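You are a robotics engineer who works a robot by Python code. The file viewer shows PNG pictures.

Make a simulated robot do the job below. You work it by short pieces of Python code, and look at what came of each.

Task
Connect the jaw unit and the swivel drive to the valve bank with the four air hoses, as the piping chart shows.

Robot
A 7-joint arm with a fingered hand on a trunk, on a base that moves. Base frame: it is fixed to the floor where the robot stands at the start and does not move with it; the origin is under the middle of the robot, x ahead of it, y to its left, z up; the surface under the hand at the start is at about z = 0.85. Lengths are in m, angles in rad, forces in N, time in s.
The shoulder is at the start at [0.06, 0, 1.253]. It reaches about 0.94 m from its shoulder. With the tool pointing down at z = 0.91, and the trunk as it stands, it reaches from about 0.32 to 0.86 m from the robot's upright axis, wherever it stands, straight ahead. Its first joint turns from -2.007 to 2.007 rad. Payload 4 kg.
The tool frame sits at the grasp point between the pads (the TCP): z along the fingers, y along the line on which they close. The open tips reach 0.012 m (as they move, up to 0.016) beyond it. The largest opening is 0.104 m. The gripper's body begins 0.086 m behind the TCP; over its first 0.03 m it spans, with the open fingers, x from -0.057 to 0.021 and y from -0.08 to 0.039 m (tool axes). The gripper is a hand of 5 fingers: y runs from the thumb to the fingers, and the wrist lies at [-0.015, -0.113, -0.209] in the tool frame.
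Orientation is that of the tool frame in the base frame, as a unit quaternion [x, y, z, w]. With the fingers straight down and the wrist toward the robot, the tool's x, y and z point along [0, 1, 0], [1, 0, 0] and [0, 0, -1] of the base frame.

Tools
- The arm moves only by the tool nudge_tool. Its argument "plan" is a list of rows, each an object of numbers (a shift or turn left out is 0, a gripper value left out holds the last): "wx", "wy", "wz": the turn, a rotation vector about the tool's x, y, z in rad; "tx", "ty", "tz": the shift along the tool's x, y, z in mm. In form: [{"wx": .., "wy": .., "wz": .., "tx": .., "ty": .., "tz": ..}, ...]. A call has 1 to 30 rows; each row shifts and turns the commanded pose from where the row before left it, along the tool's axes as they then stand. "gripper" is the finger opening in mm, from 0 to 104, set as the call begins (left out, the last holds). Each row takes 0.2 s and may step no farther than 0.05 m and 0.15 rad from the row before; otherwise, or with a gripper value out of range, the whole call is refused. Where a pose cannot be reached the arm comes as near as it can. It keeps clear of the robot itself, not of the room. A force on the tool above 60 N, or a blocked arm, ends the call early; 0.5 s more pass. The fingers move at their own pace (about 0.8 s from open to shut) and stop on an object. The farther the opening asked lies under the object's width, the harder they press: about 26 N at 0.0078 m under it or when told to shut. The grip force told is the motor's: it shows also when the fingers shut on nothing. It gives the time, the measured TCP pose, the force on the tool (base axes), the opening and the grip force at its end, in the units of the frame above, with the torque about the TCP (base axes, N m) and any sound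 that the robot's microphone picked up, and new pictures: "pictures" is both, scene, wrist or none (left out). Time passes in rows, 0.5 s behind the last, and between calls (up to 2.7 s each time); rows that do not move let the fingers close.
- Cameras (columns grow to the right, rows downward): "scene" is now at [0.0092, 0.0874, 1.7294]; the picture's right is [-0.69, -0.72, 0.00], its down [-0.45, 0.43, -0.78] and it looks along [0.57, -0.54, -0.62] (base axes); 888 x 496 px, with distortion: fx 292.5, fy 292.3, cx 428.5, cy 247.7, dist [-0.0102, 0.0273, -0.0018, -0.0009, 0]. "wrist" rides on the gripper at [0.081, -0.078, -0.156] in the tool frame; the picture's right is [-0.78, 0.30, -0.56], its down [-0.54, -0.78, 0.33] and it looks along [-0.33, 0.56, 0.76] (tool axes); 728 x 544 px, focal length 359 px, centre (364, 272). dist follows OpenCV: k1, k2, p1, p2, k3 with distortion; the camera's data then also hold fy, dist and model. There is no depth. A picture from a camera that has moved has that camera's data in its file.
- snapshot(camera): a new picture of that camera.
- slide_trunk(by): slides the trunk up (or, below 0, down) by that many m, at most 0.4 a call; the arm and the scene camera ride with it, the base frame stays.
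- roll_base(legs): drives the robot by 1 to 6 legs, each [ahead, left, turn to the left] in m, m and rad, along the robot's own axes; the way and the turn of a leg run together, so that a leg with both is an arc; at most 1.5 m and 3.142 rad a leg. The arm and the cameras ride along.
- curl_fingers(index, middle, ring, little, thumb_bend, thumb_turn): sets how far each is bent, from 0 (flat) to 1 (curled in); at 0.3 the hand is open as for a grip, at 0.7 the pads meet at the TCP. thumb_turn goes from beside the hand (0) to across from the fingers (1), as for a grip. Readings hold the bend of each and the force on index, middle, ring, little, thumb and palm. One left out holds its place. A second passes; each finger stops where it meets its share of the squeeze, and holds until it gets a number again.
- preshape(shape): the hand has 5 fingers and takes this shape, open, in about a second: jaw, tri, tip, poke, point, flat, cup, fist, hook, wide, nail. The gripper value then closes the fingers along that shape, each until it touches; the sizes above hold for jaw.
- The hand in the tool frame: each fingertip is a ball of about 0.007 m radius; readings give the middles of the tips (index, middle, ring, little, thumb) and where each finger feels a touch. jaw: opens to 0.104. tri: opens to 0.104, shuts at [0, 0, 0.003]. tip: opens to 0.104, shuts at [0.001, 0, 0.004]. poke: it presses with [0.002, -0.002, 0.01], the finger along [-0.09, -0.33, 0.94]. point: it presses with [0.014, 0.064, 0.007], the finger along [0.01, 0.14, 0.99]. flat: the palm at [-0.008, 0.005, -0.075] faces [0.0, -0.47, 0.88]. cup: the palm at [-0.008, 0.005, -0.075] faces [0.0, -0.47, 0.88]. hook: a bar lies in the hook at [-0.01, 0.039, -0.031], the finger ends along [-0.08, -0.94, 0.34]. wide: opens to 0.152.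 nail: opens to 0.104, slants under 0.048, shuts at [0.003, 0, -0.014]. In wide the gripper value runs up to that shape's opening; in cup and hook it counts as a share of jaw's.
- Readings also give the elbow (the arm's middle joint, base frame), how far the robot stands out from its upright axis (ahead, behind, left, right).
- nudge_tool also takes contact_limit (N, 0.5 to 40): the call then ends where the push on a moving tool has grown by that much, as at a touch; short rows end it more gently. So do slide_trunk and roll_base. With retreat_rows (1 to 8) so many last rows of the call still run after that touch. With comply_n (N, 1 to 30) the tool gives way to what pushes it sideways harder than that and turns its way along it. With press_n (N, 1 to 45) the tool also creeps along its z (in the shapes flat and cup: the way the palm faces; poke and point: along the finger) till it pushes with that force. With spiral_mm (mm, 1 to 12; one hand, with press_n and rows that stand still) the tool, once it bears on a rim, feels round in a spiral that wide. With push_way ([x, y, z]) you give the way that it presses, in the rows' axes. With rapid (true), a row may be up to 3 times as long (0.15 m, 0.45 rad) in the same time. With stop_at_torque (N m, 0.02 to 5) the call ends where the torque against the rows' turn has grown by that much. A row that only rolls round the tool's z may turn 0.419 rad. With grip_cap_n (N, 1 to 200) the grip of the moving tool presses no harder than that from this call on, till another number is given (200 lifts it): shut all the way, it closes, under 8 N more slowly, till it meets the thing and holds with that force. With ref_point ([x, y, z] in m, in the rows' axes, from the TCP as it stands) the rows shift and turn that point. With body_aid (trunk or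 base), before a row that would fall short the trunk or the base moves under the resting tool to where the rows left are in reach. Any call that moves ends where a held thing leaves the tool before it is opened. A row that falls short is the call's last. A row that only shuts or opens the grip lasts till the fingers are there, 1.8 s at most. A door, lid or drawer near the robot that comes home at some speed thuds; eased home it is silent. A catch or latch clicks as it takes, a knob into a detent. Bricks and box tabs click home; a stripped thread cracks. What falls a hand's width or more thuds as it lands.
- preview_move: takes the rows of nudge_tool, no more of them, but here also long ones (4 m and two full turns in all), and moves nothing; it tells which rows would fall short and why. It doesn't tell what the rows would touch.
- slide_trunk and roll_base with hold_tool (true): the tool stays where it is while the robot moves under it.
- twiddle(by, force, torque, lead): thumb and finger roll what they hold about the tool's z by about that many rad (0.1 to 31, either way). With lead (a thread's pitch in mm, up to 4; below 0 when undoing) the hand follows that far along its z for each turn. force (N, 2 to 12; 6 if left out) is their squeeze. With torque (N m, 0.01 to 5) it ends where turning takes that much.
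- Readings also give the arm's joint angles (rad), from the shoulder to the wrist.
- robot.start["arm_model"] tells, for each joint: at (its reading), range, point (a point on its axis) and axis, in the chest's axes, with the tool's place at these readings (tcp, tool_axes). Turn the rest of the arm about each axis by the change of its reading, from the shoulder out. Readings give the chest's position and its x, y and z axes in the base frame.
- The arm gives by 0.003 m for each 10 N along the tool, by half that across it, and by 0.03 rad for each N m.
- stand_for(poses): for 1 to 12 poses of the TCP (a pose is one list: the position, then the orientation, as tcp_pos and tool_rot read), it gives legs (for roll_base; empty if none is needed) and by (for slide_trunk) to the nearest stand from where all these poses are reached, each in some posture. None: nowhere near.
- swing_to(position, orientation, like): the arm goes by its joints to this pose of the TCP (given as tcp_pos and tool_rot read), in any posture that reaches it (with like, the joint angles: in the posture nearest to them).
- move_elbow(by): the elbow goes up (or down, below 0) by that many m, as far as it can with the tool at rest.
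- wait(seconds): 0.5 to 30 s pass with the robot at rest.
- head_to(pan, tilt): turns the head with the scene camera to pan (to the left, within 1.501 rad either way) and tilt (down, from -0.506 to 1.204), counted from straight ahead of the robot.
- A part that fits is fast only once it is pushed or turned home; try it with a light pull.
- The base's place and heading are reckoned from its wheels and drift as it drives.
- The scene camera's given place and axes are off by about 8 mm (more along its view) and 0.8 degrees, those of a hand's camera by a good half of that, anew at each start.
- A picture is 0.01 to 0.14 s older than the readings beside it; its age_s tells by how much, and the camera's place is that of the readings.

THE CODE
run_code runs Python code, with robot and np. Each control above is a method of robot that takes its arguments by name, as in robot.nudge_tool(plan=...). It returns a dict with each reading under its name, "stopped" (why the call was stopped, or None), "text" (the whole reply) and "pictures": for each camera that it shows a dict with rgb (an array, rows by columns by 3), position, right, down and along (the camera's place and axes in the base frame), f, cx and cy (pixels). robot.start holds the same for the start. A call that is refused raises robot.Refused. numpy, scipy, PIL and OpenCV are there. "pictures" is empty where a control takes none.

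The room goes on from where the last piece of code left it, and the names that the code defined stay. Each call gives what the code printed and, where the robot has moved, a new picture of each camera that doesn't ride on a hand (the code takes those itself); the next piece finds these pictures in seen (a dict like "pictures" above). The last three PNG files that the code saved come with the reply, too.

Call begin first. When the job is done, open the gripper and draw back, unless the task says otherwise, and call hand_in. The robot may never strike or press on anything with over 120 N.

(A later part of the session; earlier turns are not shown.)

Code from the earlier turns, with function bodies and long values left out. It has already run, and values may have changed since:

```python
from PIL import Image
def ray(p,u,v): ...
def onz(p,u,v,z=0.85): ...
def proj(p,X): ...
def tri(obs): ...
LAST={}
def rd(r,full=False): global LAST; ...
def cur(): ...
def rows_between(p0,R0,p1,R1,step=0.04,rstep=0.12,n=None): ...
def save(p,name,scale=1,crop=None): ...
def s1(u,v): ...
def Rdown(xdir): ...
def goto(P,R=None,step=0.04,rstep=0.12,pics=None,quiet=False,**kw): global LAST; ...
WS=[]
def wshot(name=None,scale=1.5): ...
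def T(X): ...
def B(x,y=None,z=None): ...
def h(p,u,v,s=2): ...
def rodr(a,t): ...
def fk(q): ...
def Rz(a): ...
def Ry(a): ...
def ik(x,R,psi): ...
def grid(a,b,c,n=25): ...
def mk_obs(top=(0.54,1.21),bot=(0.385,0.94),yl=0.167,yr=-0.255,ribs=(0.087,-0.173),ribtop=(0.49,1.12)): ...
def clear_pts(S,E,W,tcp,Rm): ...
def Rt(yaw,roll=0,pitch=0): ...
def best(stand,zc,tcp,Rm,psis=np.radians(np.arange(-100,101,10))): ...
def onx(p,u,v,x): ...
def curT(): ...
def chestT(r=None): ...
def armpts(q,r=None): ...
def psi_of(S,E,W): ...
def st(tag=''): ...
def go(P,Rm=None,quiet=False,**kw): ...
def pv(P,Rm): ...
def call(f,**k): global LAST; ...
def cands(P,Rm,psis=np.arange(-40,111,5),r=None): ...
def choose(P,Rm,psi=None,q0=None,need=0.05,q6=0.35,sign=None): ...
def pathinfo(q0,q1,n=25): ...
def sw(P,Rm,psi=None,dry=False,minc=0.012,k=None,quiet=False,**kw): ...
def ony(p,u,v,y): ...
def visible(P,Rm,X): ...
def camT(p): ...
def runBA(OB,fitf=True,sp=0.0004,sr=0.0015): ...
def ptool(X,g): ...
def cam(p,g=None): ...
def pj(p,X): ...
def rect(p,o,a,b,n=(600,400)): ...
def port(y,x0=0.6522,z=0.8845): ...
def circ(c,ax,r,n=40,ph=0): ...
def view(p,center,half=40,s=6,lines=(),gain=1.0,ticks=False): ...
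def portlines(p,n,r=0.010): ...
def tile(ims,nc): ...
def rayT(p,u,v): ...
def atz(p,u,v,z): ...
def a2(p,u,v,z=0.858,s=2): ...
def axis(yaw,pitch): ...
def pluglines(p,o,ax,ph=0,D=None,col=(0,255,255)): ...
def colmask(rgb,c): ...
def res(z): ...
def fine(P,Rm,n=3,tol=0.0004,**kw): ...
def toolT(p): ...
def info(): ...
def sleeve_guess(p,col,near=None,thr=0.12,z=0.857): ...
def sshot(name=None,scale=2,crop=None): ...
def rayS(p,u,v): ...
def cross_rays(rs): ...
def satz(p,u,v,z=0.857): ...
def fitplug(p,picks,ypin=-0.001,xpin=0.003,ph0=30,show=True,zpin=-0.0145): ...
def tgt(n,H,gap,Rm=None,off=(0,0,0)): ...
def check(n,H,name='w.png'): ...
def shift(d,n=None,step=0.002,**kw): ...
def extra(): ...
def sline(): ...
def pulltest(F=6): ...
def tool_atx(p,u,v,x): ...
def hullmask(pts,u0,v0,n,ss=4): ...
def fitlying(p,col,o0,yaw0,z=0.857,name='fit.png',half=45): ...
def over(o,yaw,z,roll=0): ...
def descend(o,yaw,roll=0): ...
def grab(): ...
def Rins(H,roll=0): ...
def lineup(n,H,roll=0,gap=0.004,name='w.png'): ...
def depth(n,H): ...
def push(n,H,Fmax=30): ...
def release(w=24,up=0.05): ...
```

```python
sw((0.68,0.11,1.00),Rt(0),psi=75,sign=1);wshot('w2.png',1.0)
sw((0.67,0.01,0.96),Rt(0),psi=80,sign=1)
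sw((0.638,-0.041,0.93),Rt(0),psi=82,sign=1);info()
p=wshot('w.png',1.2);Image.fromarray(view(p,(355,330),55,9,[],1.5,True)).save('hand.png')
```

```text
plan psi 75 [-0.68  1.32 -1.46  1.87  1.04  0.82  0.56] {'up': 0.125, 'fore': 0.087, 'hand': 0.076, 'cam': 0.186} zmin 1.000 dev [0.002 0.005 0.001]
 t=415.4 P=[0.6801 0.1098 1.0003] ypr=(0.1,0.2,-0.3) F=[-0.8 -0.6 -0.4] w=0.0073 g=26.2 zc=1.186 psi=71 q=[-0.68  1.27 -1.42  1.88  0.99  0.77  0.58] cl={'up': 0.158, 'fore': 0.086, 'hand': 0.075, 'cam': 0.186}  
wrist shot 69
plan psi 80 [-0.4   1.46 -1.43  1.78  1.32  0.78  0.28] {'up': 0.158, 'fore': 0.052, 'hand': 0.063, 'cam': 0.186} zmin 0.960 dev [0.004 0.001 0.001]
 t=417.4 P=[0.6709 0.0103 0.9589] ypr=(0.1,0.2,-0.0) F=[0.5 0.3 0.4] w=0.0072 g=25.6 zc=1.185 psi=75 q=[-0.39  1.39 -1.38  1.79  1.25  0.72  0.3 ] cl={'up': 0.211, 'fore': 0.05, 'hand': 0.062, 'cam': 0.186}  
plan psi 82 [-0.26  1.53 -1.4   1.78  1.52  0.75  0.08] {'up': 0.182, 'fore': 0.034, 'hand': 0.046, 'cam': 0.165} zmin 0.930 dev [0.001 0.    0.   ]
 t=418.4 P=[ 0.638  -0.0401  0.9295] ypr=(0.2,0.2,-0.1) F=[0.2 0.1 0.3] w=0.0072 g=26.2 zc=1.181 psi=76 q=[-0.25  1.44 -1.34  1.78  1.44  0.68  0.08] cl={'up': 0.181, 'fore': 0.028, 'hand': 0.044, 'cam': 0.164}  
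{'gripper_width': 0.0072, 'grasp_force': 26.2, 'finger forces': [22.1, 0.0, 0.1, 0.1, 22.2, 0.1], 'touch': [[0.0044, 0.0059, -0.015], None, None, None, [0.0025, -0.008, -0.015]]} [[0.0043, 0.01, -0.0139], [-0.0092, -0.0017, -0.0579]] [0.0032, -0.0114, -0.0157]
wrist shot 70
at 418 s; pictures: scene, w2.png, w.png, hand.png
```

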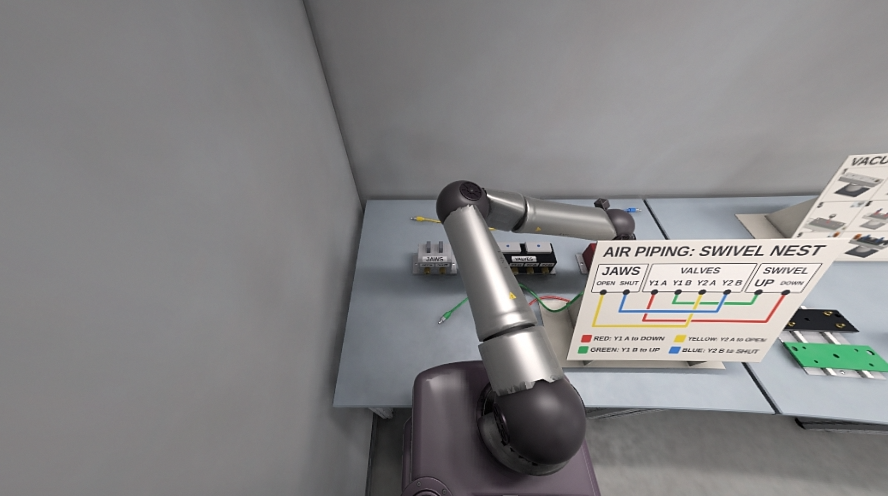

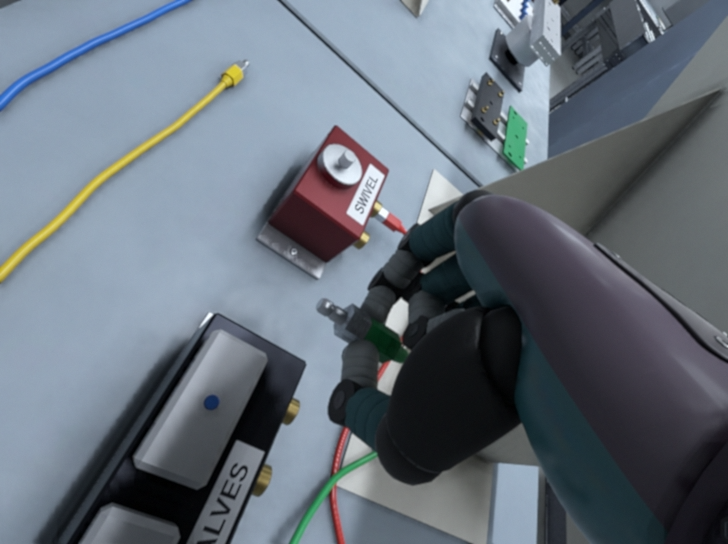

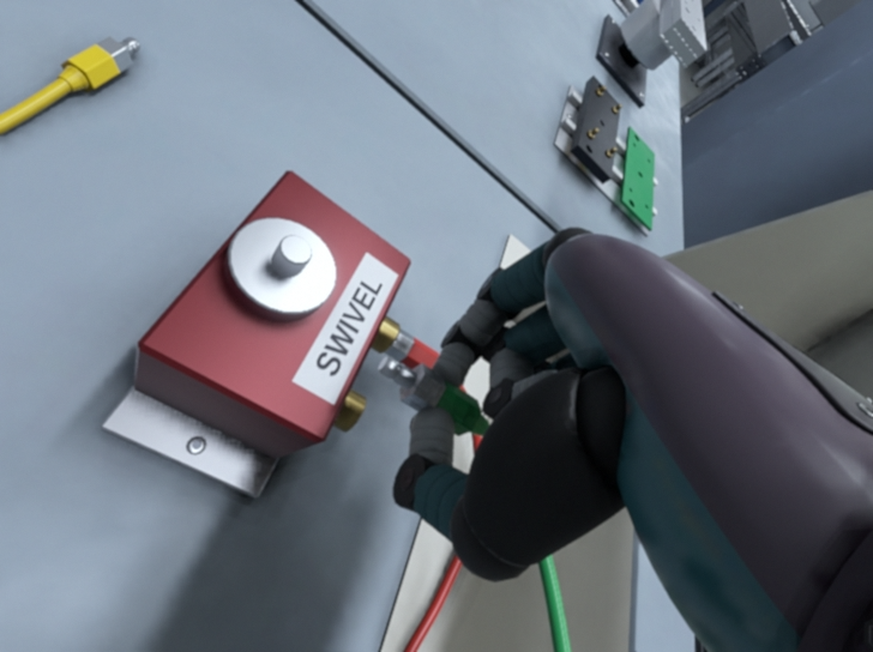

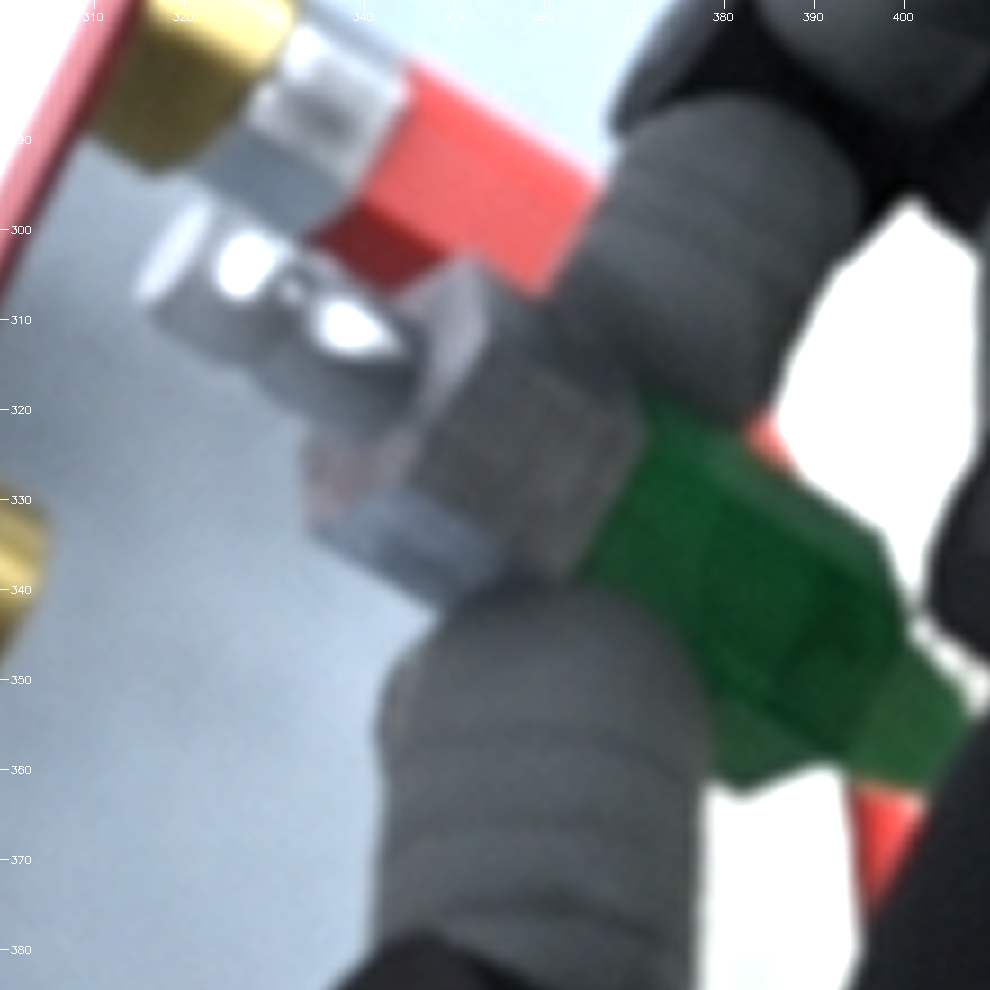

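```python
H=fitplug(WS[-1],dict(ball=(324.5,306.2),n0=(352,302.7),n1=(354,311),n2=(345.3,327.5),n3=(334.3,334),n4=(333.3,325),j1=(372,323),j2=(363.5,339),r0=(397.5,333.5),r1=(401,343),r2=(393.5,358),r3=(382,363.3)),ypin=-0.001)
P,Rm=tgt('UP',H,0.004,Rins(H,2))
go((0.622,P[1],0.903),Rm,step=0.005,contact_limit=5)
p=lineup('UP',H,2)
```

```text
o [ 0.0059 -0.001  -0.0126] yaw(+y) 1.3 pitch(+z) 0.5 roll 19 ball [ 0.0263 -0.0005 -0.0124] res [ 0.  -0.2  0.3 -0.   0.1 -0.1 -0.6 -0.1 -0.   0.4  0.1  0.2  0.5  0.1
  0.1  0.4 -0.  -0.6  0.3 -1.  -0.4  0.3 -0.4  0.6 -0.1  1.   0.4  0.1] sd [0.0003 0.0003 0.0005 0.6186 0.9062 1.2684]
 t=420.2 P=[ 0.6216 -0.0445  0.9039] ypr=(0.6,-0.1,2.1) F=[ 0.6 -1.  -0.1] w=0.0069 g=25.6 zc=1.183 psi=76 q=[-0.25  1.49 -1.28  1.82  1.57  0.59 -0.01] cl={'up': 0.18, 'fore': 0.034, 'hand': 0.037, 'cam': 0.143}  
target [ 0.616  -0.042   0.8719]
 t=422.1 P=[ 0.6168 -0.0405  0.8718] ypr=(1.2,0.7,2.1) F=[-0.   0.8  0.8] w=0.0068 g=25.5 zc=1.179 psi=75 q=[-0.24  1.52 -1.22  1.84  1.69  0.53 -0.1 ] cl={'up': 0.176, 'fore': 0.023, 'hand': 0.021, 'cam': 0.128}  
wrist shot 71
err [ 0.6  1.7 -0. ]
wrist shot 72
err [ 0.2  0.1 -0.6]
wrist shot 73
ball - port (mm) [-7.4 -0.5 -0.8]
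at 424 s; pictures: scene, fit.png, w.png
```

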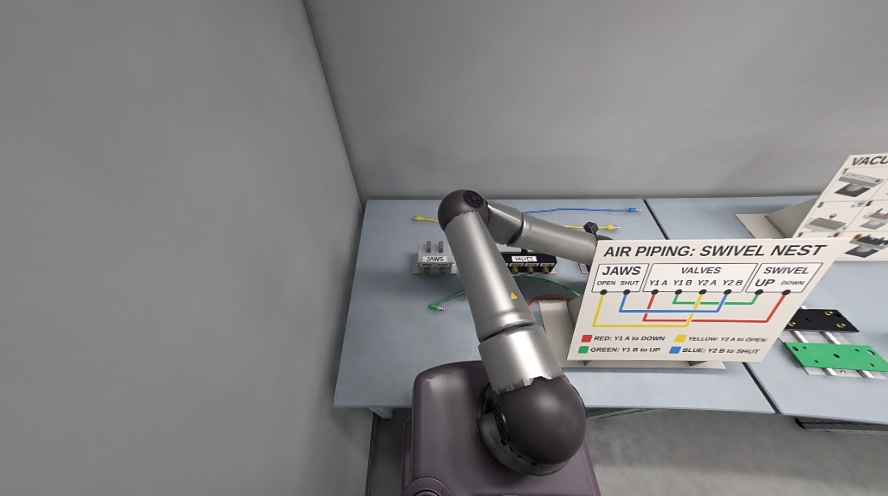

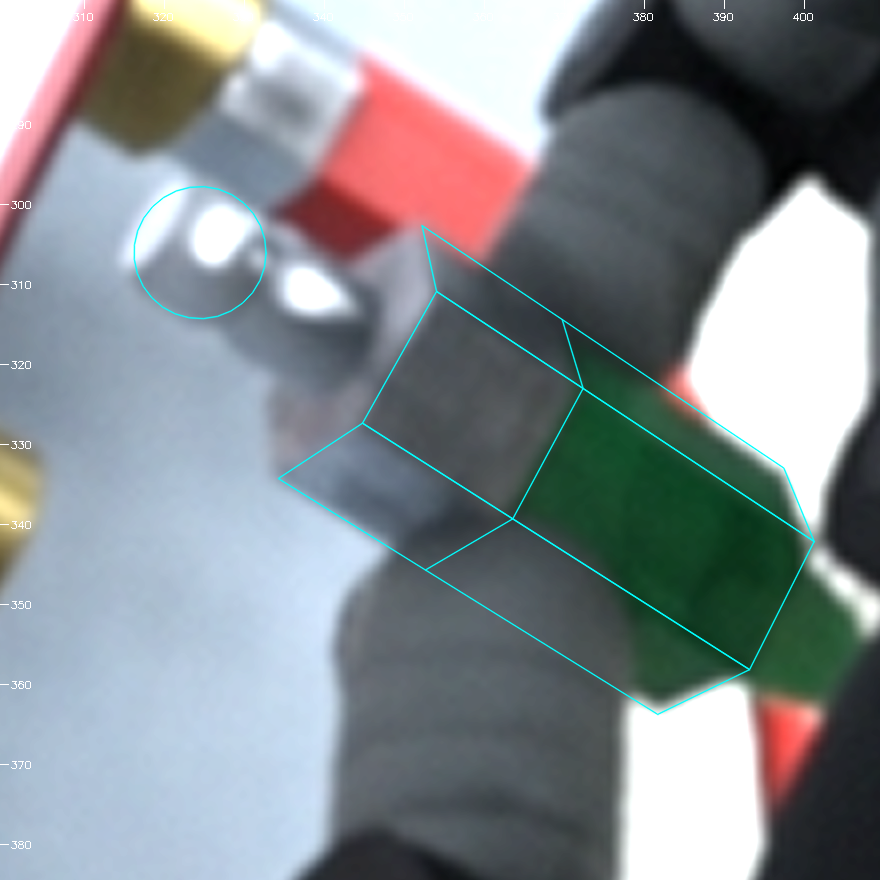

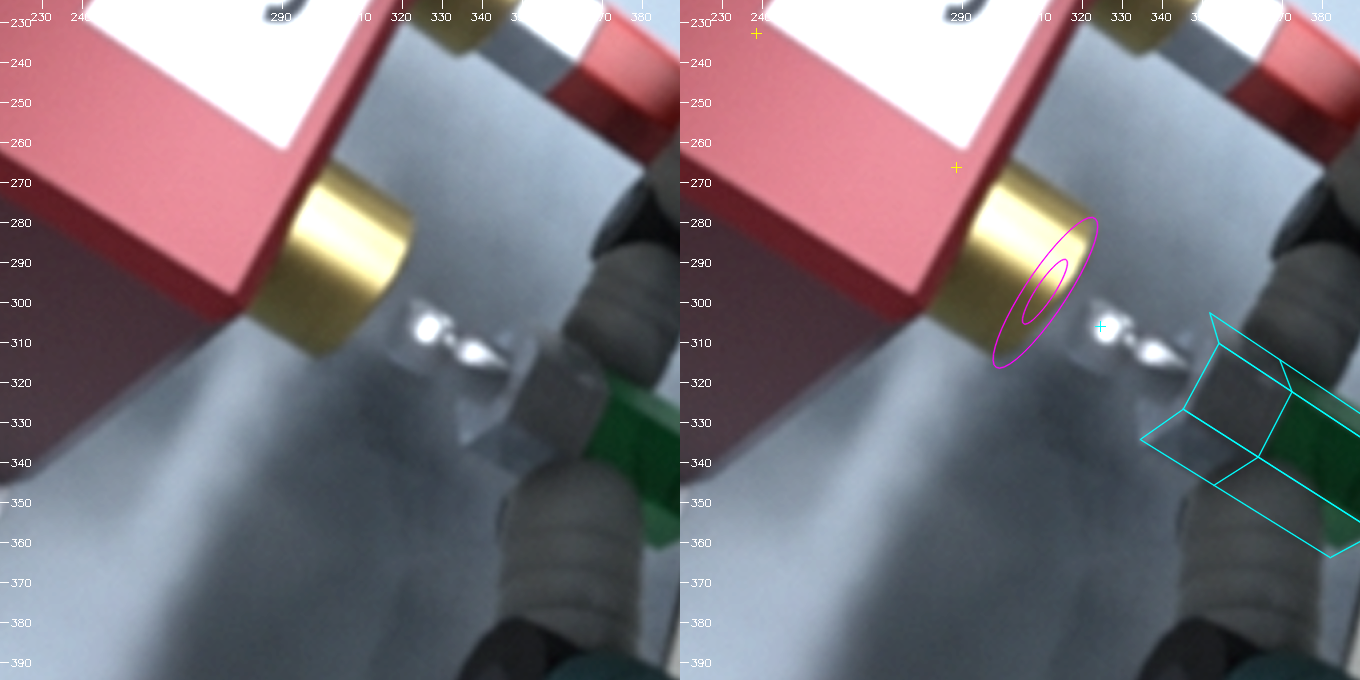

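```python
ok=push('UP',H);print(ok)
if ok: p=pulltest()
else: p=wshot()
Image.fromarray(view(p,(350,310),75,6,[],1.6,True)).save('w.png')
```

```text
d=-5.8 P=[ 0.6182 -0.0416  0.8718] F=[-0.5 -0.3  0. ] w=0.0069 g=25.9 ff=(23.4, 23.0) tips=(0.0033, 0.0023)  
d=-4.2 P=[ 0.6199 -0.0407  0.8729] F=[ 0.1 -0.3  0.5] w=0.0069 g=26.1 ff=(23.3, 23.1) tips=(0.0033, 0.0023)  
d=-3.7 P=[ 0.6204 -0.042   0.8711] F=[-0.7  0.3 -0.3] w=0.0069 g=25.6 ff=(23.4, 23.1) tips=(0.0033, 0.0023)  
d=-1.7 P=[ 0.6223 -0.0428  0.8709] F=[-1.1 -1.8  0.2] w=0.0069 g=25.8 ff=(25.1, 22.1) tips=(0.0033, 0.0023)  
d=-0.1 P=[ 0.6239 -0.0434  0.8702] F=[-3.7 -0.8  0.9] w=0.0069 g=25.9 ff=(25.2, 22.2) tips=(0.0033, 0.0023)  
d=1.0 P=[ 0.625  -0.0437  0.8708] F=[-5.1 -1.2 -0.2] w=0.0069 g=26.2 ff=(25.3, 22.3) tips=(0.0033, 0.0023)  
d=3.5 P=[ 0.6275 -0.0434  0.8707] F=[-7.1 -1.6  0.4] w=0.007 g=26.1 ff=(25.5, 21.8) tips=(0.0033, 0.0023)  
d=5.1 P=[ 0.6291 -0.0427  0.8708] F=[-7.1 -2.4 -0.1] w=0.0073 g=26.1 ff=(23.8, 20.8) tips=(0.0043, 0.0023)  
d=6.1 P=[ 0.6302 -0.0428  0.8723] F=[-9.8 -0.8 -0.6] w=0.0077 g=26.0 ff=(24.2, 21.5) tips=(0.0043, 0.0008)  
d=6.6 P=[ 0.6307 -0.0427  0.8725] F=[-12.3  -1.5   0.3] w=0.0077 g=26.2 ff=(23.6, 21.1) tips=(0.0043, 0.0008)  
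d=5.9 P=[ 0.6299 -0.0442  0.872 ] F=[-13.9  -1.1   0.9] w=0.0077 g=25.8 ff=(24.6, 21.3) tips=(0.0043, 0.0008)  
d=6.3 P=[ 0.6303 -0.0444  0.8722] F=[-15.7  -0.4   0.1] w=0.0077 g=26.2 ff=(24.3, 21.9) tips=(0.0043, 0.0008)  
d=7.1 P=[ 0.6311 -0.0436  0.8717] F=[-18.5   2.2   0.8] w=0.0078 g=26.4 ff=(22.6, 22.3) tips=(0.0043, 0.0008)  
d=7.3 P=[ 0.6313 -0.0435  0.8717] F=[-18.5   2.2   0.7] w=0.0078 g=26.0 ff=(22.7, 22.9) tips=(0.0043, 0.0008)  
d=7.6 P=[ 0.6316 -0.043   0.8724] F=[-20.1   0.3  -0.1] w=0.0077 g=26.0 ff=(22.5, 22.6) tips=(0.0026, 0.0008)  
d=7.4 P=[ 0.6314 -0.0428  0.8724] F=[-21.1   0.3  -0.4] w=0.0077 g=26.2 ff=(22.7, 22.7) tips=(0.0026, -0.0004)  
d=7.7 P=[ 0.6318 -0.0427  0.8724] F=[-22.   -0.6   0.4] w=0.0077 g=25.8 ff=(22.8, 22.7) tips=(0.0026, -0.0004)  
d=10.0 P=[ 0.6341 -0.0431  0.8719] F=[-23.4   1.3  -0.4] w=0.0077 g=26.0 ff=(22.8, 24.1) tips=(0.0026, -0.001)  
d=10.9 P=[ 0.635  -0.0433  0.8709] F=[-25.    1.5   0.2] w=0.0077 g=25.9 ff=(23.0, 24.7) tips=(0.0026, -0.001)  
d=11.4 P=[ 0.6354 -0.0432  0.8708] F=[-25.5   0.7  -0.2] w=0.0077 g=26.2 ff=(22.8, 23.9) tips=(0.0026, -0.0023)  
d=14.2 P=[ 0.6383 -0.0417  0.8715] F=[-20.5   0.8   0.1] w=0.0078 g=26.4 ff=(22.7, 23.5) tips=(0.0026, -0.0017) {'heard': 'snap'} 
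True
P=[ 0.6379 -0.0418  0.8715] F=[-17.5   0.6  -0.2] w=0.0078 g=26.3 ff=(22.9, 24.0) tips=(0.0026, -0.0017)  
P=[ 0.6378 -0.0419  0.871 ] F=[-12.3   0.7   0.4] w=0.0078 g=25.7 ff=(23.3, 23.7) tips=(0.0026, -0.0002)  
P=[ 0.6373 -0.0418  0.8709] F=[-8.5 -2.   0.4] w=0.0078 g=25.6 ff=(24.4, 23.0) tips=(0.0026, -0.0002)  
P=[ 0.6368 -0.0422  0.8721] F=[-3.6 -2.9 -0.5] w=0.0078 g=26.7 ff=(25.2, 22.4) tips=(0.0026, 0.0011)  
P=[ 0.6367 -0.0422  0.8721] F=[-1.1 -2.1 -1.2] w=0.0077 g=25.8 ff=(24.9, 23.2) tips=(0.0026, 0.0011)  
P=[ 0.6362 -0.0422  0.8722] F=[ 2.2 -1.9 -1. ] w=0.0077 g=25.7 ff=(24.9, 23.0) tips=(0.0026, 0.0011)  
P=[ 0.6358 -0.0421  0.8702] F=[ 4.6 -1.4  0.6] w=0.0078 g=26.5 ff=(24.8, 23.4) tips=(0.0026, 0.0013)  
P=[ 0.6357 -0.0421  0.8702] F=[ 8.  -3.1 -0.2] w=0.0073 g=26.5 ff=(24.7, 22.7) tips=(0.0026, 0.0015)  
wrist shot 74
P=[ 0.6365 -0.0412  0.8705] F=[-1.9 -0.8 -1.5] w=0.008 g=25.7 ff=(25.3, 23.8) tips=(0.0036, -0.0006)
at 441 s; pictures: scene, w.png
```

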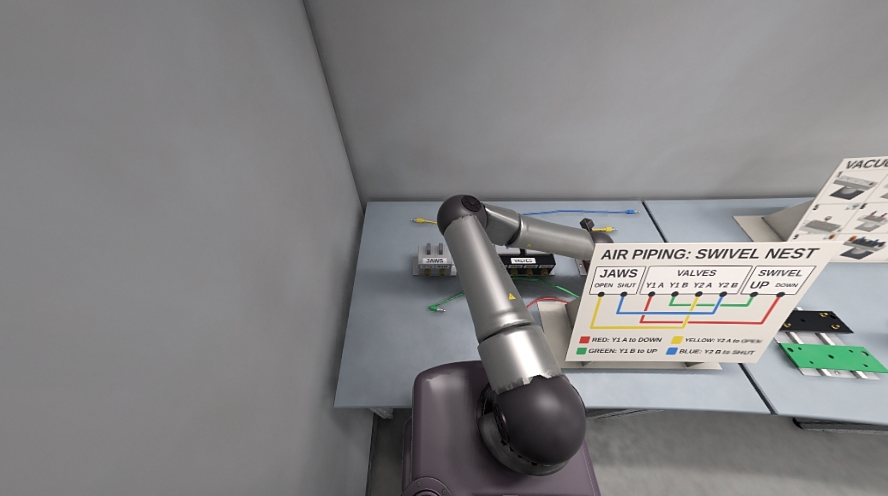

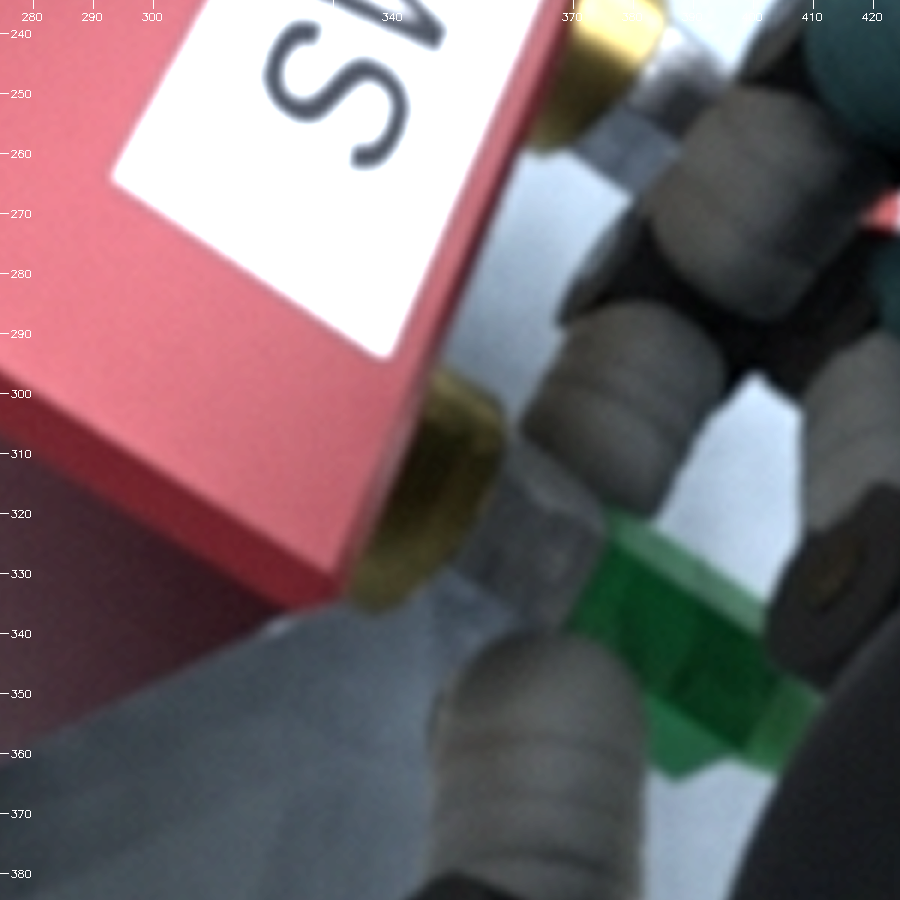

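```python
release(23,0.025)
go((0.655,-0.03,0.96),Rt(0),step=0.01);wshot('w.png',1.2)
sw((0.68,0.06,1.0),Rt(0),psi=76,sign=1)
sw((0.67,0.22,1.03),Rt(0),psi=60,sign=1)
sw((0.66,0.33,1.05),Rt(30),psi=35,sign=1)
call('slide_trunk',by=0.13);st()
sw((0.62,0.40,1.08),Rt(60),psi=5,sign=-1);p=wshot('w2.png',1.5)
```

```text
P=[ 0.6382 -0.0389  0.8717] F=[0.8 7.7 2.3] w=0.0238 g=0.0 ff=(8.2, 0.0) tips=(0.0016, 0.0017)  
P=[ 0.6367 -0.0397  0.8926] F=[-0.4 -0.  -1. ] w=0.0247 g=0.1 ff=(0.0, 0.0) tips=(0.0016, 0.0017)  
 t=445.7 P=[ 0.6366 -0.0408  0.9173] ypr=(1.0,0.8,2.1) F=[-1.  -0.3 -1.2] w=0.0245 g=0.1 zc=1.184 psi=76 q=[-0.26  1.47 -1.3   1.8   1.52  0.61  0.03] cl={'up': 0.183, 'fore': 0.034, 'hand': 0.049, 'cam': 0.156}  
 t=447.2 P=[ 0.6543 -0.0301  0.9588] ypr=(0.0,-0.2,0.0) F=[-0.3 -0.4 -0.8] w=0.0245 g=0.1 zc=1.186 psi=78 q=[-0.29  1.43 -1.4   1.76  1.35  0.74  0.18] cl={'up': 0.191, 'fore': 0.035, 'hand': 0.049, 'cam': 0.173}  
wrist shot 75
plan psi 76 [-0.54  1.34 -1.46  1.82  1.12  0.81  0.43] {'up': 0.191, 'fore': 0.035, 'hand': 0.049, 'cam': 0.172} zmin 0.959 dev [0.004 0.    0.   ]
 t=448.4 P=[0.6783 0.0611 0.9991] ypr=(0.0,-0.2,0.0) F=[-0.4 -0.2  0.3] w=0.0245 g=0.1 zc=1.185 psi=78 q=[-0.55  1.37 -1.49  1.82  1.14  0.84  0.42] cl={'up': 0.19, 'fore': 0.07, 'hand': 0.07, 'cam': 0.184}  
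plan psi 60 [-0.98  1.06 -1.38  1.95  0.56  0.81  1.04] {'up': 0.113, 'fore': 0.07, 'hand': 0.07, 'cam': 0.185} zmin 1.000 dev [0.006 0.005 0.   ]
 t=450.1 P=[0.6697 0.2191 1.0285] ypr=(-0.1,0.0,0.0) F=[0.1 0.  0.9] w=0.0245 g=0.0 zc=1.183 psi=59 q=[-0.98  1.05 -1.38  1.95  0.54  0.8   1.05] cl={'up': 0.114, 'fore': 0.119, 'hand': 0.101, 'cam': 0.213}  
plan psi 35 [-1.28  0.64 -1.23  2.11 -0.02  0.55  1.26] {'up': 0.114, 'fore': 0.119, 'hand': 0.101, 'cam': 0.215} zmin 1.030 dev [0.001 0.006 0.002]
 t=451.7 P=[0.6593 0.3311 1.048 ] ypr=(29.9,-0.2,-0.1) F=[ 0.2 -0.   0.6] w=0.0245 g=0.0 zc=1.185 psi=36 q=[-1.28  0.66 -1.23  2.1   0.01  0.55  1.24] cl={'up': 0.162, 'fore': 0.167, 'hand': 0.156, 'cam': 0.276}  
 t=453.7 P=[0.6612 0.3318 1.1788] ypr=(29.9,-0.2,-0.1) F=[ 0.7 -0.4 -1. ] w=0.0245 g=0.1 zc=1.312 psi=36 q=[-1.28  0.65 -1.23  2.1  -0.    0.56  1.25] cl={'up': 0.164, 'fore': 0.169, 'hand': 0.137, 'cam': 0.275}  
plan psi 5 [-0.61  0.49 -0.18  2.34  1.42 -0.44 -0.51] {'up': 0.164, 'fore': 0.169, 'hand': 0.136, 'cam': 0.206} zmin 1.080 dev [0.023 0.06  0.035]
 t=457.2 P=[0.6197 0.4011 1.0798] ypr=(60.0,-0.3,0.0) F=[-0.8 -0.2 -0.4] w=0.0245 g=0.0 zc=1.314 psi=5 q=[-0.6   0.5  -0.17  2.33  1.42 -0.45 -0.51] cl={'up': 0.271, 'fore': 0.254, 'hand': 0.194, 'cam': 0.204}  
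wrist shot 76
at 457 s; pictures: scene, w.png, w2.png
```

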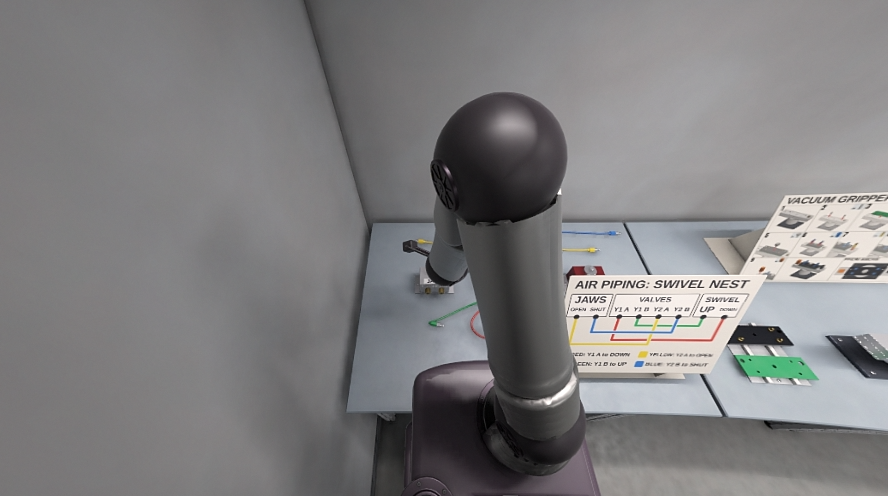

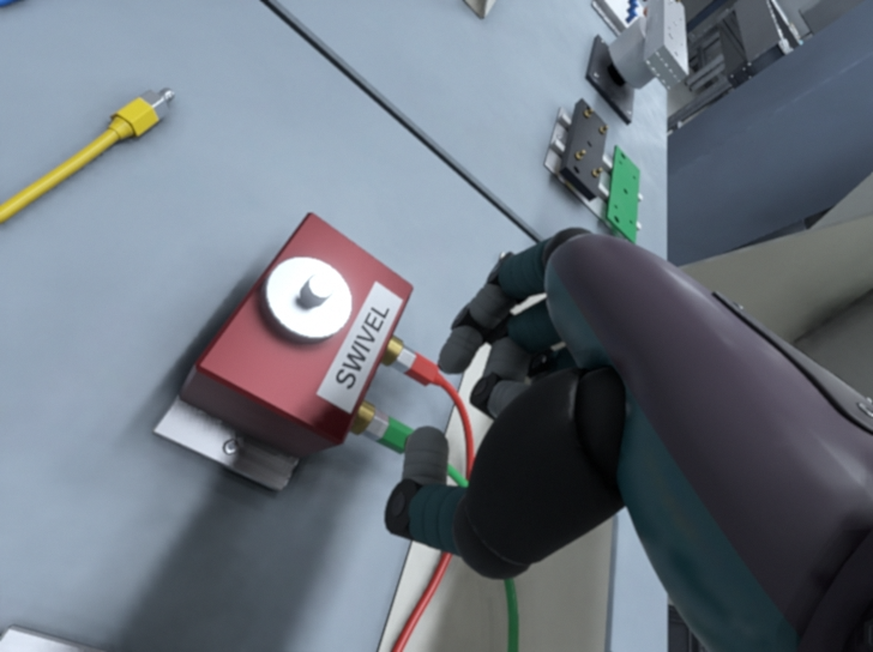

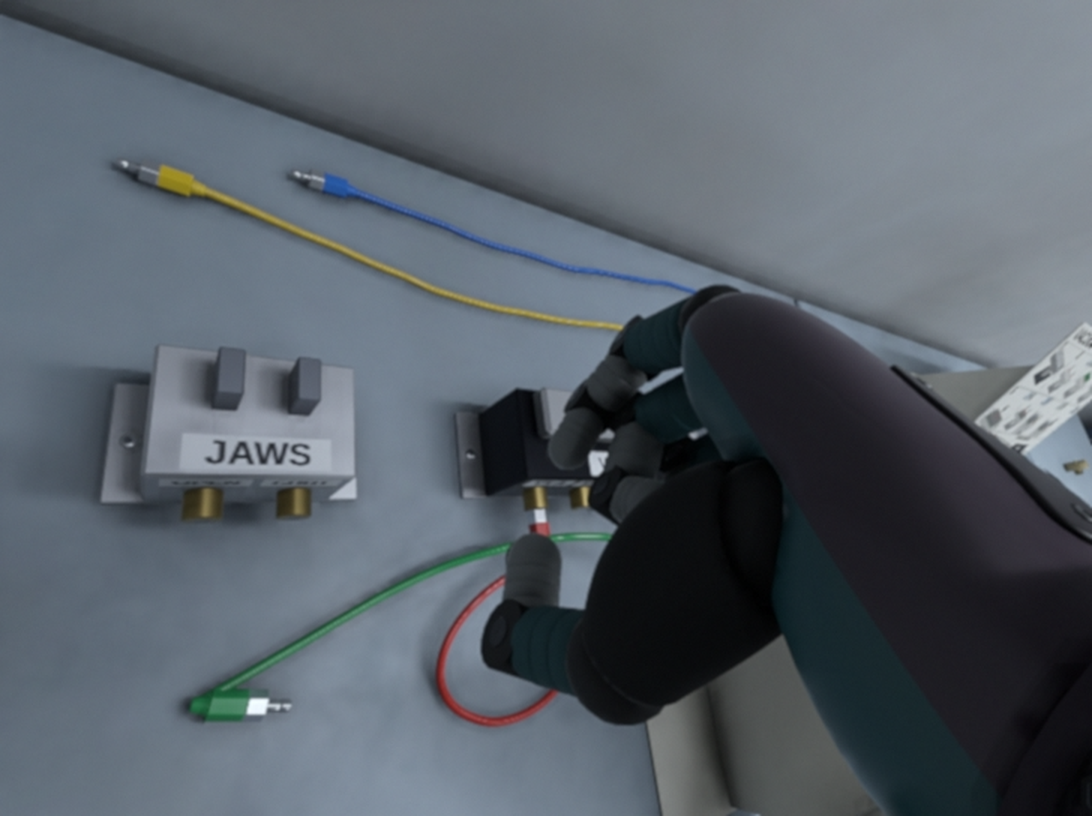

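```python
o0=a2(p,246,706,0.857,1.5);t=a2(p,290,707,0.857,1.5);hg=a2(p,193,706,0.857,1.5);yaw0=np.degrees(np.arctan2(*(t-o0)[1::-1]));print(o0,t,hg,yaw0)
print('hose',a2(p,260,666,0.854,1.5),a2(p,320,632,0.854,1.5))
call('preshape',shape='poke');print(LAST['fingertips'])
for yaw in (30,60):
  for k in cands((0.51,0.46,0.863),Rt(yaw),[-10,0,10]):
    if abs(k['q'][6])<1.7: print(yaw,k['psi'],k['q'].round(2),{a:round(v,3) for a,v in k['cl'].items()})
```

```text
[0.5565 0.4521 0.857 ] [0.5513 0.4301 0.857 ] [0.5618 0.4765 0.857 ] -103.36282046673082
hose [0.5751 0.4454 0.854 ] [0.5882 0.4134 0.854 ]
[[0.0022, 0.0063, 0.0051], [-0.009, -0.0027, -0.0427], [-0.0247, -0.007, -0.0512], [-0.0385, -0.0089, -0.0556], [0.0113, 0.0011, -0.0393]]
30 -10 [-0.75  1.28  0.14  2.02  1.63 -0.75  0.27] {'up': 0.138, 'fore': 0.143, 'hand': 0.149, 'cam': 0.147}
30 0 [-0.91  1.27 -0.    2.02  1.75 -0.6   0.25] {'up': 0.103, 'fore': 0.108, 'hand': 0.149, 'cam': 0.147}
30 10 [-1.06  1.28 -0.14  2.02  1.9  -0.46  0.17] {'up': 0.074, 'fore': 0.079, 'hand': 0.149, 'cam': 0.147}
60 -10 [-0.74  1.32  0.12  2.16  1.03 -0.89  0.39] {'up': 0.137, 'fore': 0.142, 'hand': 0.196, 'cam': 0.146}
60 0 [-0.9   1.31  0.    2.16  1.04 -0.76  0.49] {'up': 0.101, 'fore': 0.106, 'hand': 0.196, 'cam': 0.146}
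60 10 [-1.06  1.32 -0.12  2.16  1.03 -0.63  0.62] {'up': 0.07, 'fore': 0.075, 'hand': 0.196, 'cam': 0.146}
at 459 s; pictures: scene
```

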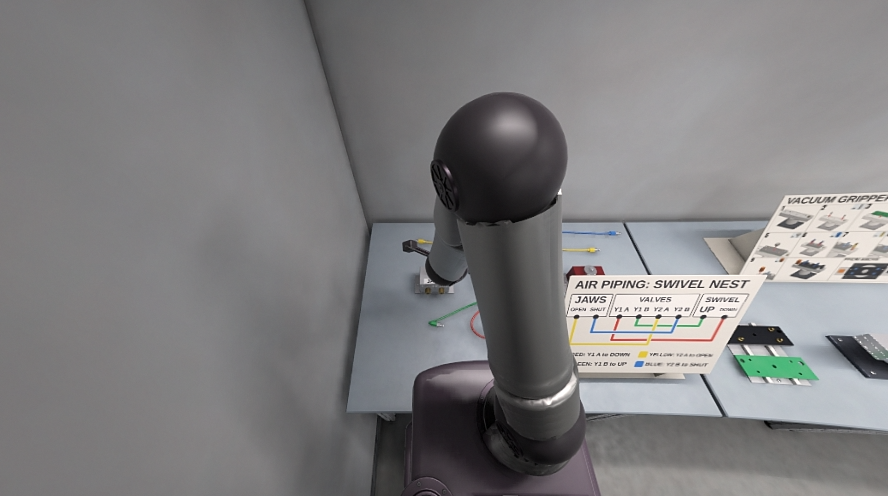

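```python
Rm=Rt(45);ft=np.array(LAST['fingertips'][0])
def ptip(hg,ang,r,z,Rm): 
    P=np.array(hg)+r*axis(ang,0)-Rm@ft;P[2]=z;return P
sw(ptip(hg,-82,0.043,0.91,Rm),Rm,psi=-5,sign=-1)
p=wshot('w2.png',1.2)
go(ptip(hg,-82,0.043,0.8648,Rm),Rm,step=0.004,contact_limit=3)
if not LAST['stopped']:
    for a in range(-100,-165,-20):
        go(ptip(hg,a,0.041,0.8648,Rm),Rm,step=0.004,contact_limit=4,quiet=True)
    st()
p=wshot('w.png',1.5)
```

```text
plan psi -5 [-0.63  1.12  0.08  2.15  1.31 -0.74  0.17] {'up': 0.181, 'fore': 0.186, 'hand': 0.194, 'cam': 0.166} zmin 0.910 dev [0.013 0.003 0.003]
 t=460.9 P=[0.5614 0.4362 0.9111] ypr=(45.1,-0.1,0.1) F=[ 0.   0.  -0.1] w=0.0003 g=0.1 zc=1.314 psi=-5 q=[-0.64  1.12  0.08  2.15  1.32 -0.74  0.17] cl={'up': 0.178, 'fore': 0.183, 'hand': 0.192, 'cam': 0.166}  
wrist shot 77
 t=463.9 P=[0.5624 0.4367 0.8625] ypr=(45.1,-0.1,-0.0) F=[-0.8  1.  -0.6] w=0.0003 g=0.1 zc=1.314 psi=-5 q=[-0.64  1.27  0.07  2.05  1.25 -0.75  0.25] cl={'up': 0.166, 'fore': 0.171, 'hand': 0.191, 'cam': 0.166}  
 t=468.9 P=[0.5174 0.4658 0.8642] ypr=(45.1,-0.1,-0.4) F=[ 0.6 -0.4  1. ] w=0.0003 g=0.1 zc=1.314 psi=-12 q=[-0.73  1.28  0.16  2.08  1.35 -0.82  0.3 ] cl={'up': 0.144, 'fore': 0.149, 'hand': 0.165, 'cam': 0.137}  
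wrist shot 78
at 469 s; pictures: scene, w2.png, w.png
```

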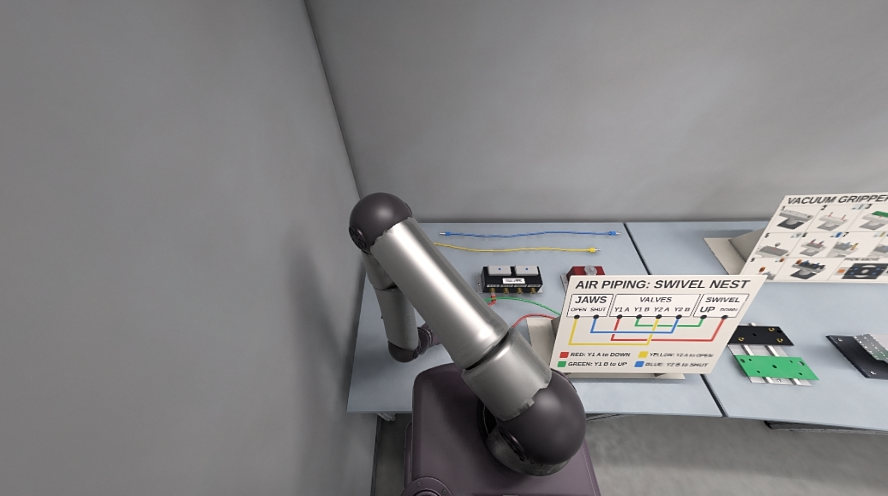

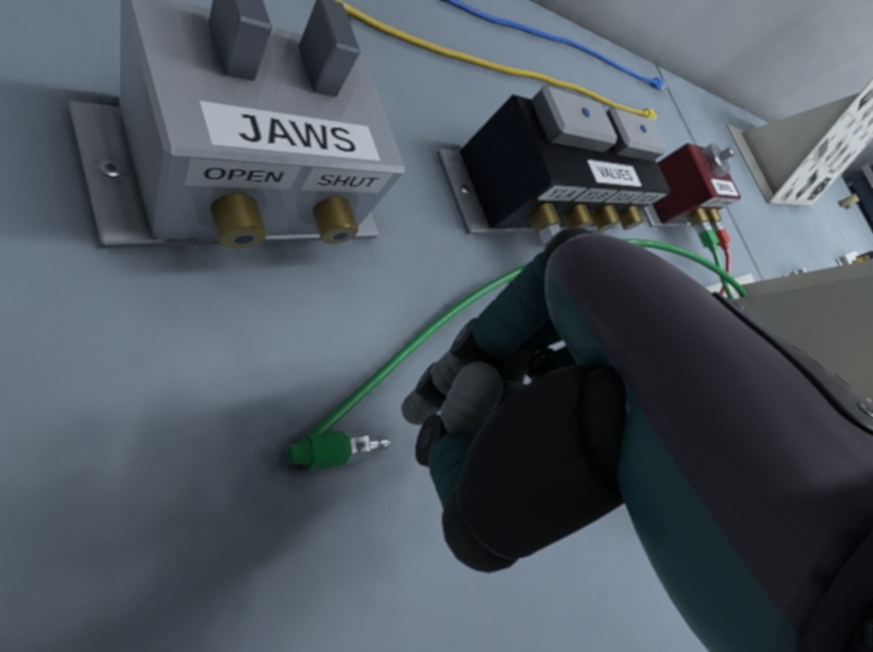

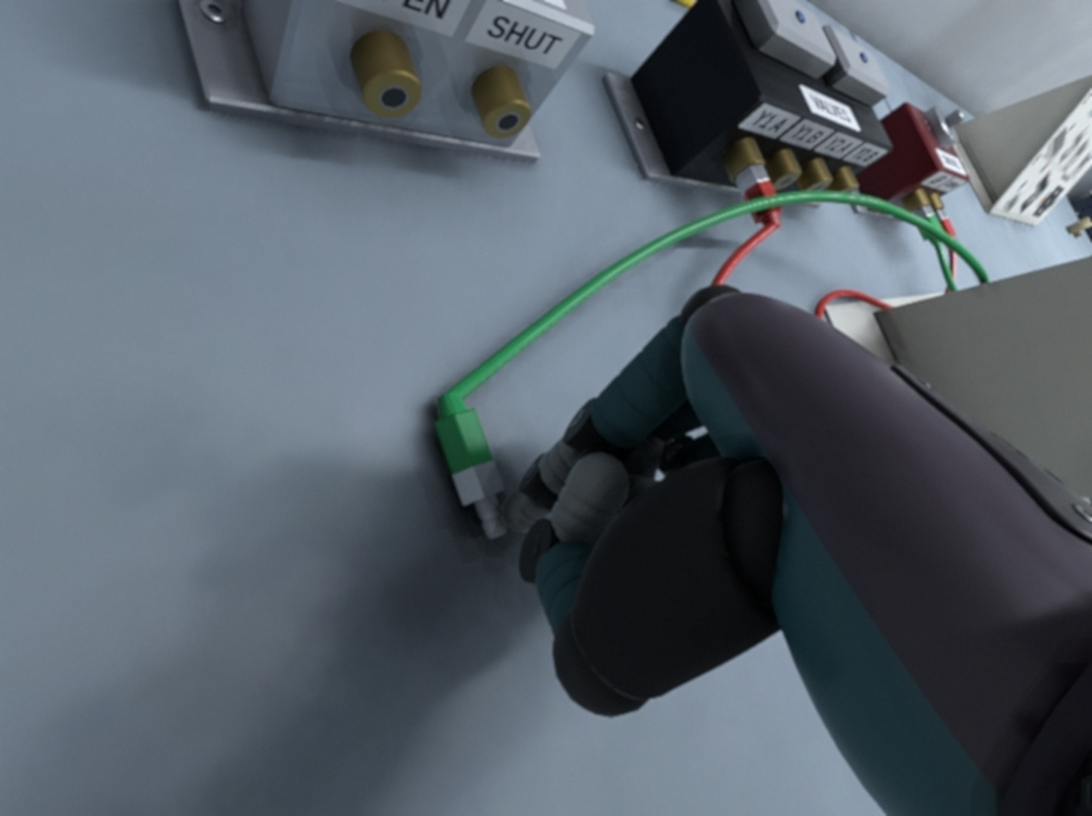

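```python
hg=a2(p,450,402,0.857,1.5);print(hg,a2(p,495,532,0.857,1.5))
for a in range(-180,-241,-20):
    go(ptip(hg,a,0.041,0.8648,Rm),Rm,step=0.004,contact_limit=4,quiet=True)
go(ptip(hg,-230,0.043,0.88,Rm),Rm,step=0.006)
shift((0,-0.01,0.06),step=0.015)
call('preshape',shape='nail');call('nudge_tool',plan=[{}]*3,gripper=28)
sw((0.56,0.485,0.93),Rt(100),psi=-5,sign=-1)
p=wshot('w.png',1.5)
```

```text
[0.559  0.4791 0.857 ] [0.5145 0.4784 0.857 ]
 t=475.5 P=[0.5252 0.5147 0.877 ] ypr=(45.2,-0.0,0.1) F=[-0.  -0.7  0. ] w=0.0003 g=0.0 zc=1.314 psi=-16 q=[-0.75  1.24  0.23  1.99  1.53 -0.87  0.11] cl={'up': 0.141, 'fore': 0.115, 'hand': 0.115, 'cam': 0.088}  
plan psi -5 [-0.49  1.08  0.08  2.31  0.34 -0.9   0.03] {'up': 0.17, 'fore': 0.125, 'hand': 0.125, 'cam': 0.097} zmin 0.930 dev [0.028 0.006 0.002]
 t=482.6 P=[0.5605 0.4859 0.9302] ypr=(100.1,0.1,0.2) F=[-0.2 -0.7  0.4] w=0.0275 g=0.0 zc=1.314 psi=-6 q=[-0.48  1.09  0.09  2.31  0.35 -0.92  0.01] cl={'up': 0.223, 'fore': 0.228, 'hand': 0.235, 'cam': 0.163}  
wrist shot 79
at 483 s; pictures: scene, w.png
```

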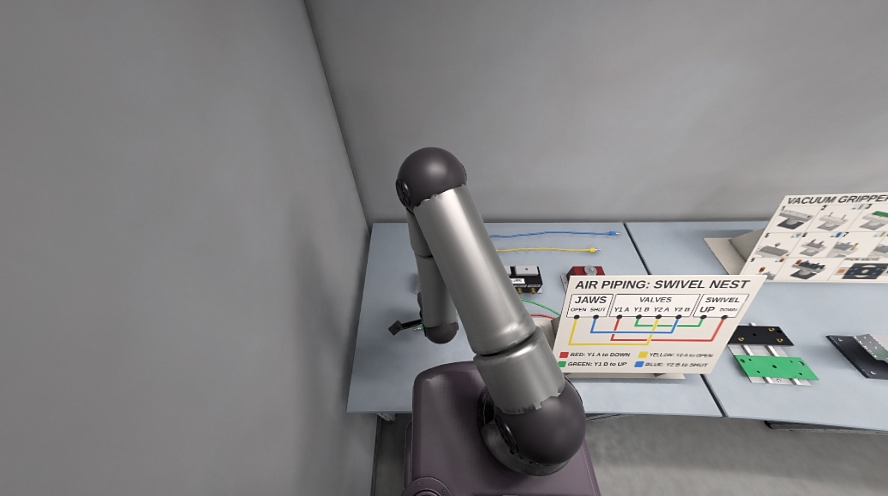

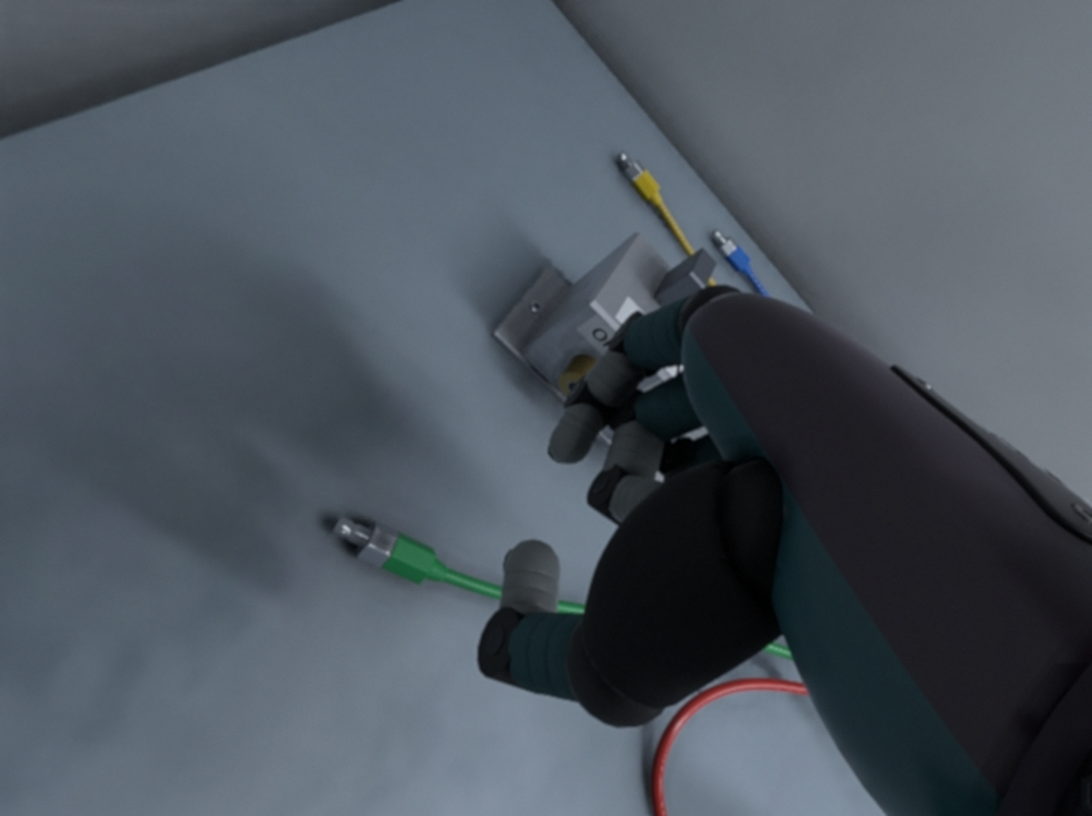

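```python
def pick(col,o0,yaw0,p):
    o,yaw1=fitlying(p,col,o0,yaw0,name=None)
    P,Rm=over(o,yaw1,0.895);go(P,Rm,step=0.008,contact_limit=4)
    if LAST['stopped']:return
    p=wshot();o,yaw2=fitlying(p,col,o,yaw1);yaw=(yaw1+yaw2)/2
    P,Rm=over(o,yaw,0.872);go(P,Rm,step=0.006,contact_limit=3,quiet=True)
    if LAST['stopped']:return
    if descend(o,yaw): return grab()
def guess(p,j,t,s=1.5):
    o0=a2(p,*j,0.857,s);t=a2(p,*t,0.857,s);y=np.degrees(np.arctan2(*(t-o0)[1::-1]));print(o0,y);return o0,y
p=pick('green',*guess(p,(390,551),(338,527)),p)
```

```text
[0.5439 0.501  0.857 ] 102.26162998563018
plug green [0.5443 0.5019 0.857 ] yaw 102.1
 t=484.6 P=[0.5456 0.4939 0.8949] ypr=(101.9,-0.2,-0.2) F=[-0.3  0.2 -0.1] w=0.0275 g=0.0 zc=1.315 psi=-7 q=[-0.52  1.22  0.09  2.26  0.33 -0.99  0.04] cl={'up': 0.203, 'fore': 0.208, 'hand': 0.226, 'cam': 0.157}  
wrist shot 80
plug green [0.5432 0.5015 0.857 ] yaw 102.9
t=490.1 pos=[0.6518 0.3419 0.8435] rot=[0.716 0.698 0.001 0.   ] F=[0.3, 0.9, -0.1] T=[0.03, -0.03, -0.02] w=0.0282 g=0.1 stopped=stopped in row 11: the force on the tool changed by as much as was asked; the commanded pose now lies on the row's line, as far along as the tool got
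 t=490.1 P=[0.5454 0.4942 0.8435] ypr=(103.0,0.1,0.1) F=[ 0.1  0.9 -0.1] w=0.0282 g=0.1 zc=1.315 psi=-7 q=[-0.52  1.4   0.08  2.13  0.29 -1.04  0.05] cl={'up': 0.195, 'fore': 0.2, 'hand': 0.227, 'cam': 0.16} STOP stopped in row 11: the force on the tool changed by as much as was asked; the commanded pose now lies on the row's line, as far along as the tool got 
{'gripper_width': 0.0282, 'grasp_force': 0.1, 'finger forces': [0.1, 0.1, 0.1, 0.0, 0.0, 0.0]} [[0.0022, 0.0209, -0.0139], [-0.0087, -0.0043, -0.0473]] [0.0017, -0.0221, -0.0143]
P=[0.5457 0.4939 0.8431] F=[-0.8  0.5  4.9] w=0.0094 g=26.2 ff=(21.5, 22.7) tips=(0.005, 0.0028)  
{'gripper_width': 0.0094, 'grasp_force': 26.2, 'finger forces': [21.5, 0.0, 0.0, 0.0, 22.7, 0.1], 'touch': [[0.0044, 0.0059, -0.0153], None, None, None, [0.0034, -0.008, -0.0137]]} [[0.005, 0.0098, -0.0144], [-0.0085, -0.0041, -0.056]] [0.0028, -0.0134, -0.0156]
P=[0.5441 0.4946 0.8639] F=[-0.  -0.2 -0.6] w=0.0089 g=25.7 ff=(20.6, 20.6) tips=(0.005, 0.0022)  
{'gripper_width': 0.0089, 'grasp_force': 25.7, 'finger forces': [20.6, 0.0, 0.1, 0.1, 20.6, 0.0], 'touch': [[0.0044, 0.0057, -0.0146], None, None, None, [0.0036, -0.0077, -0.0138]]} [[0.005, 0.0098, -0.0144], [-0.0087, -0.0035, -0.0586]] [0.0022, -0.0131, -0.0145]
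wrist shot 81
at 494 s; pictures: scene, fit.png, hand.png
```

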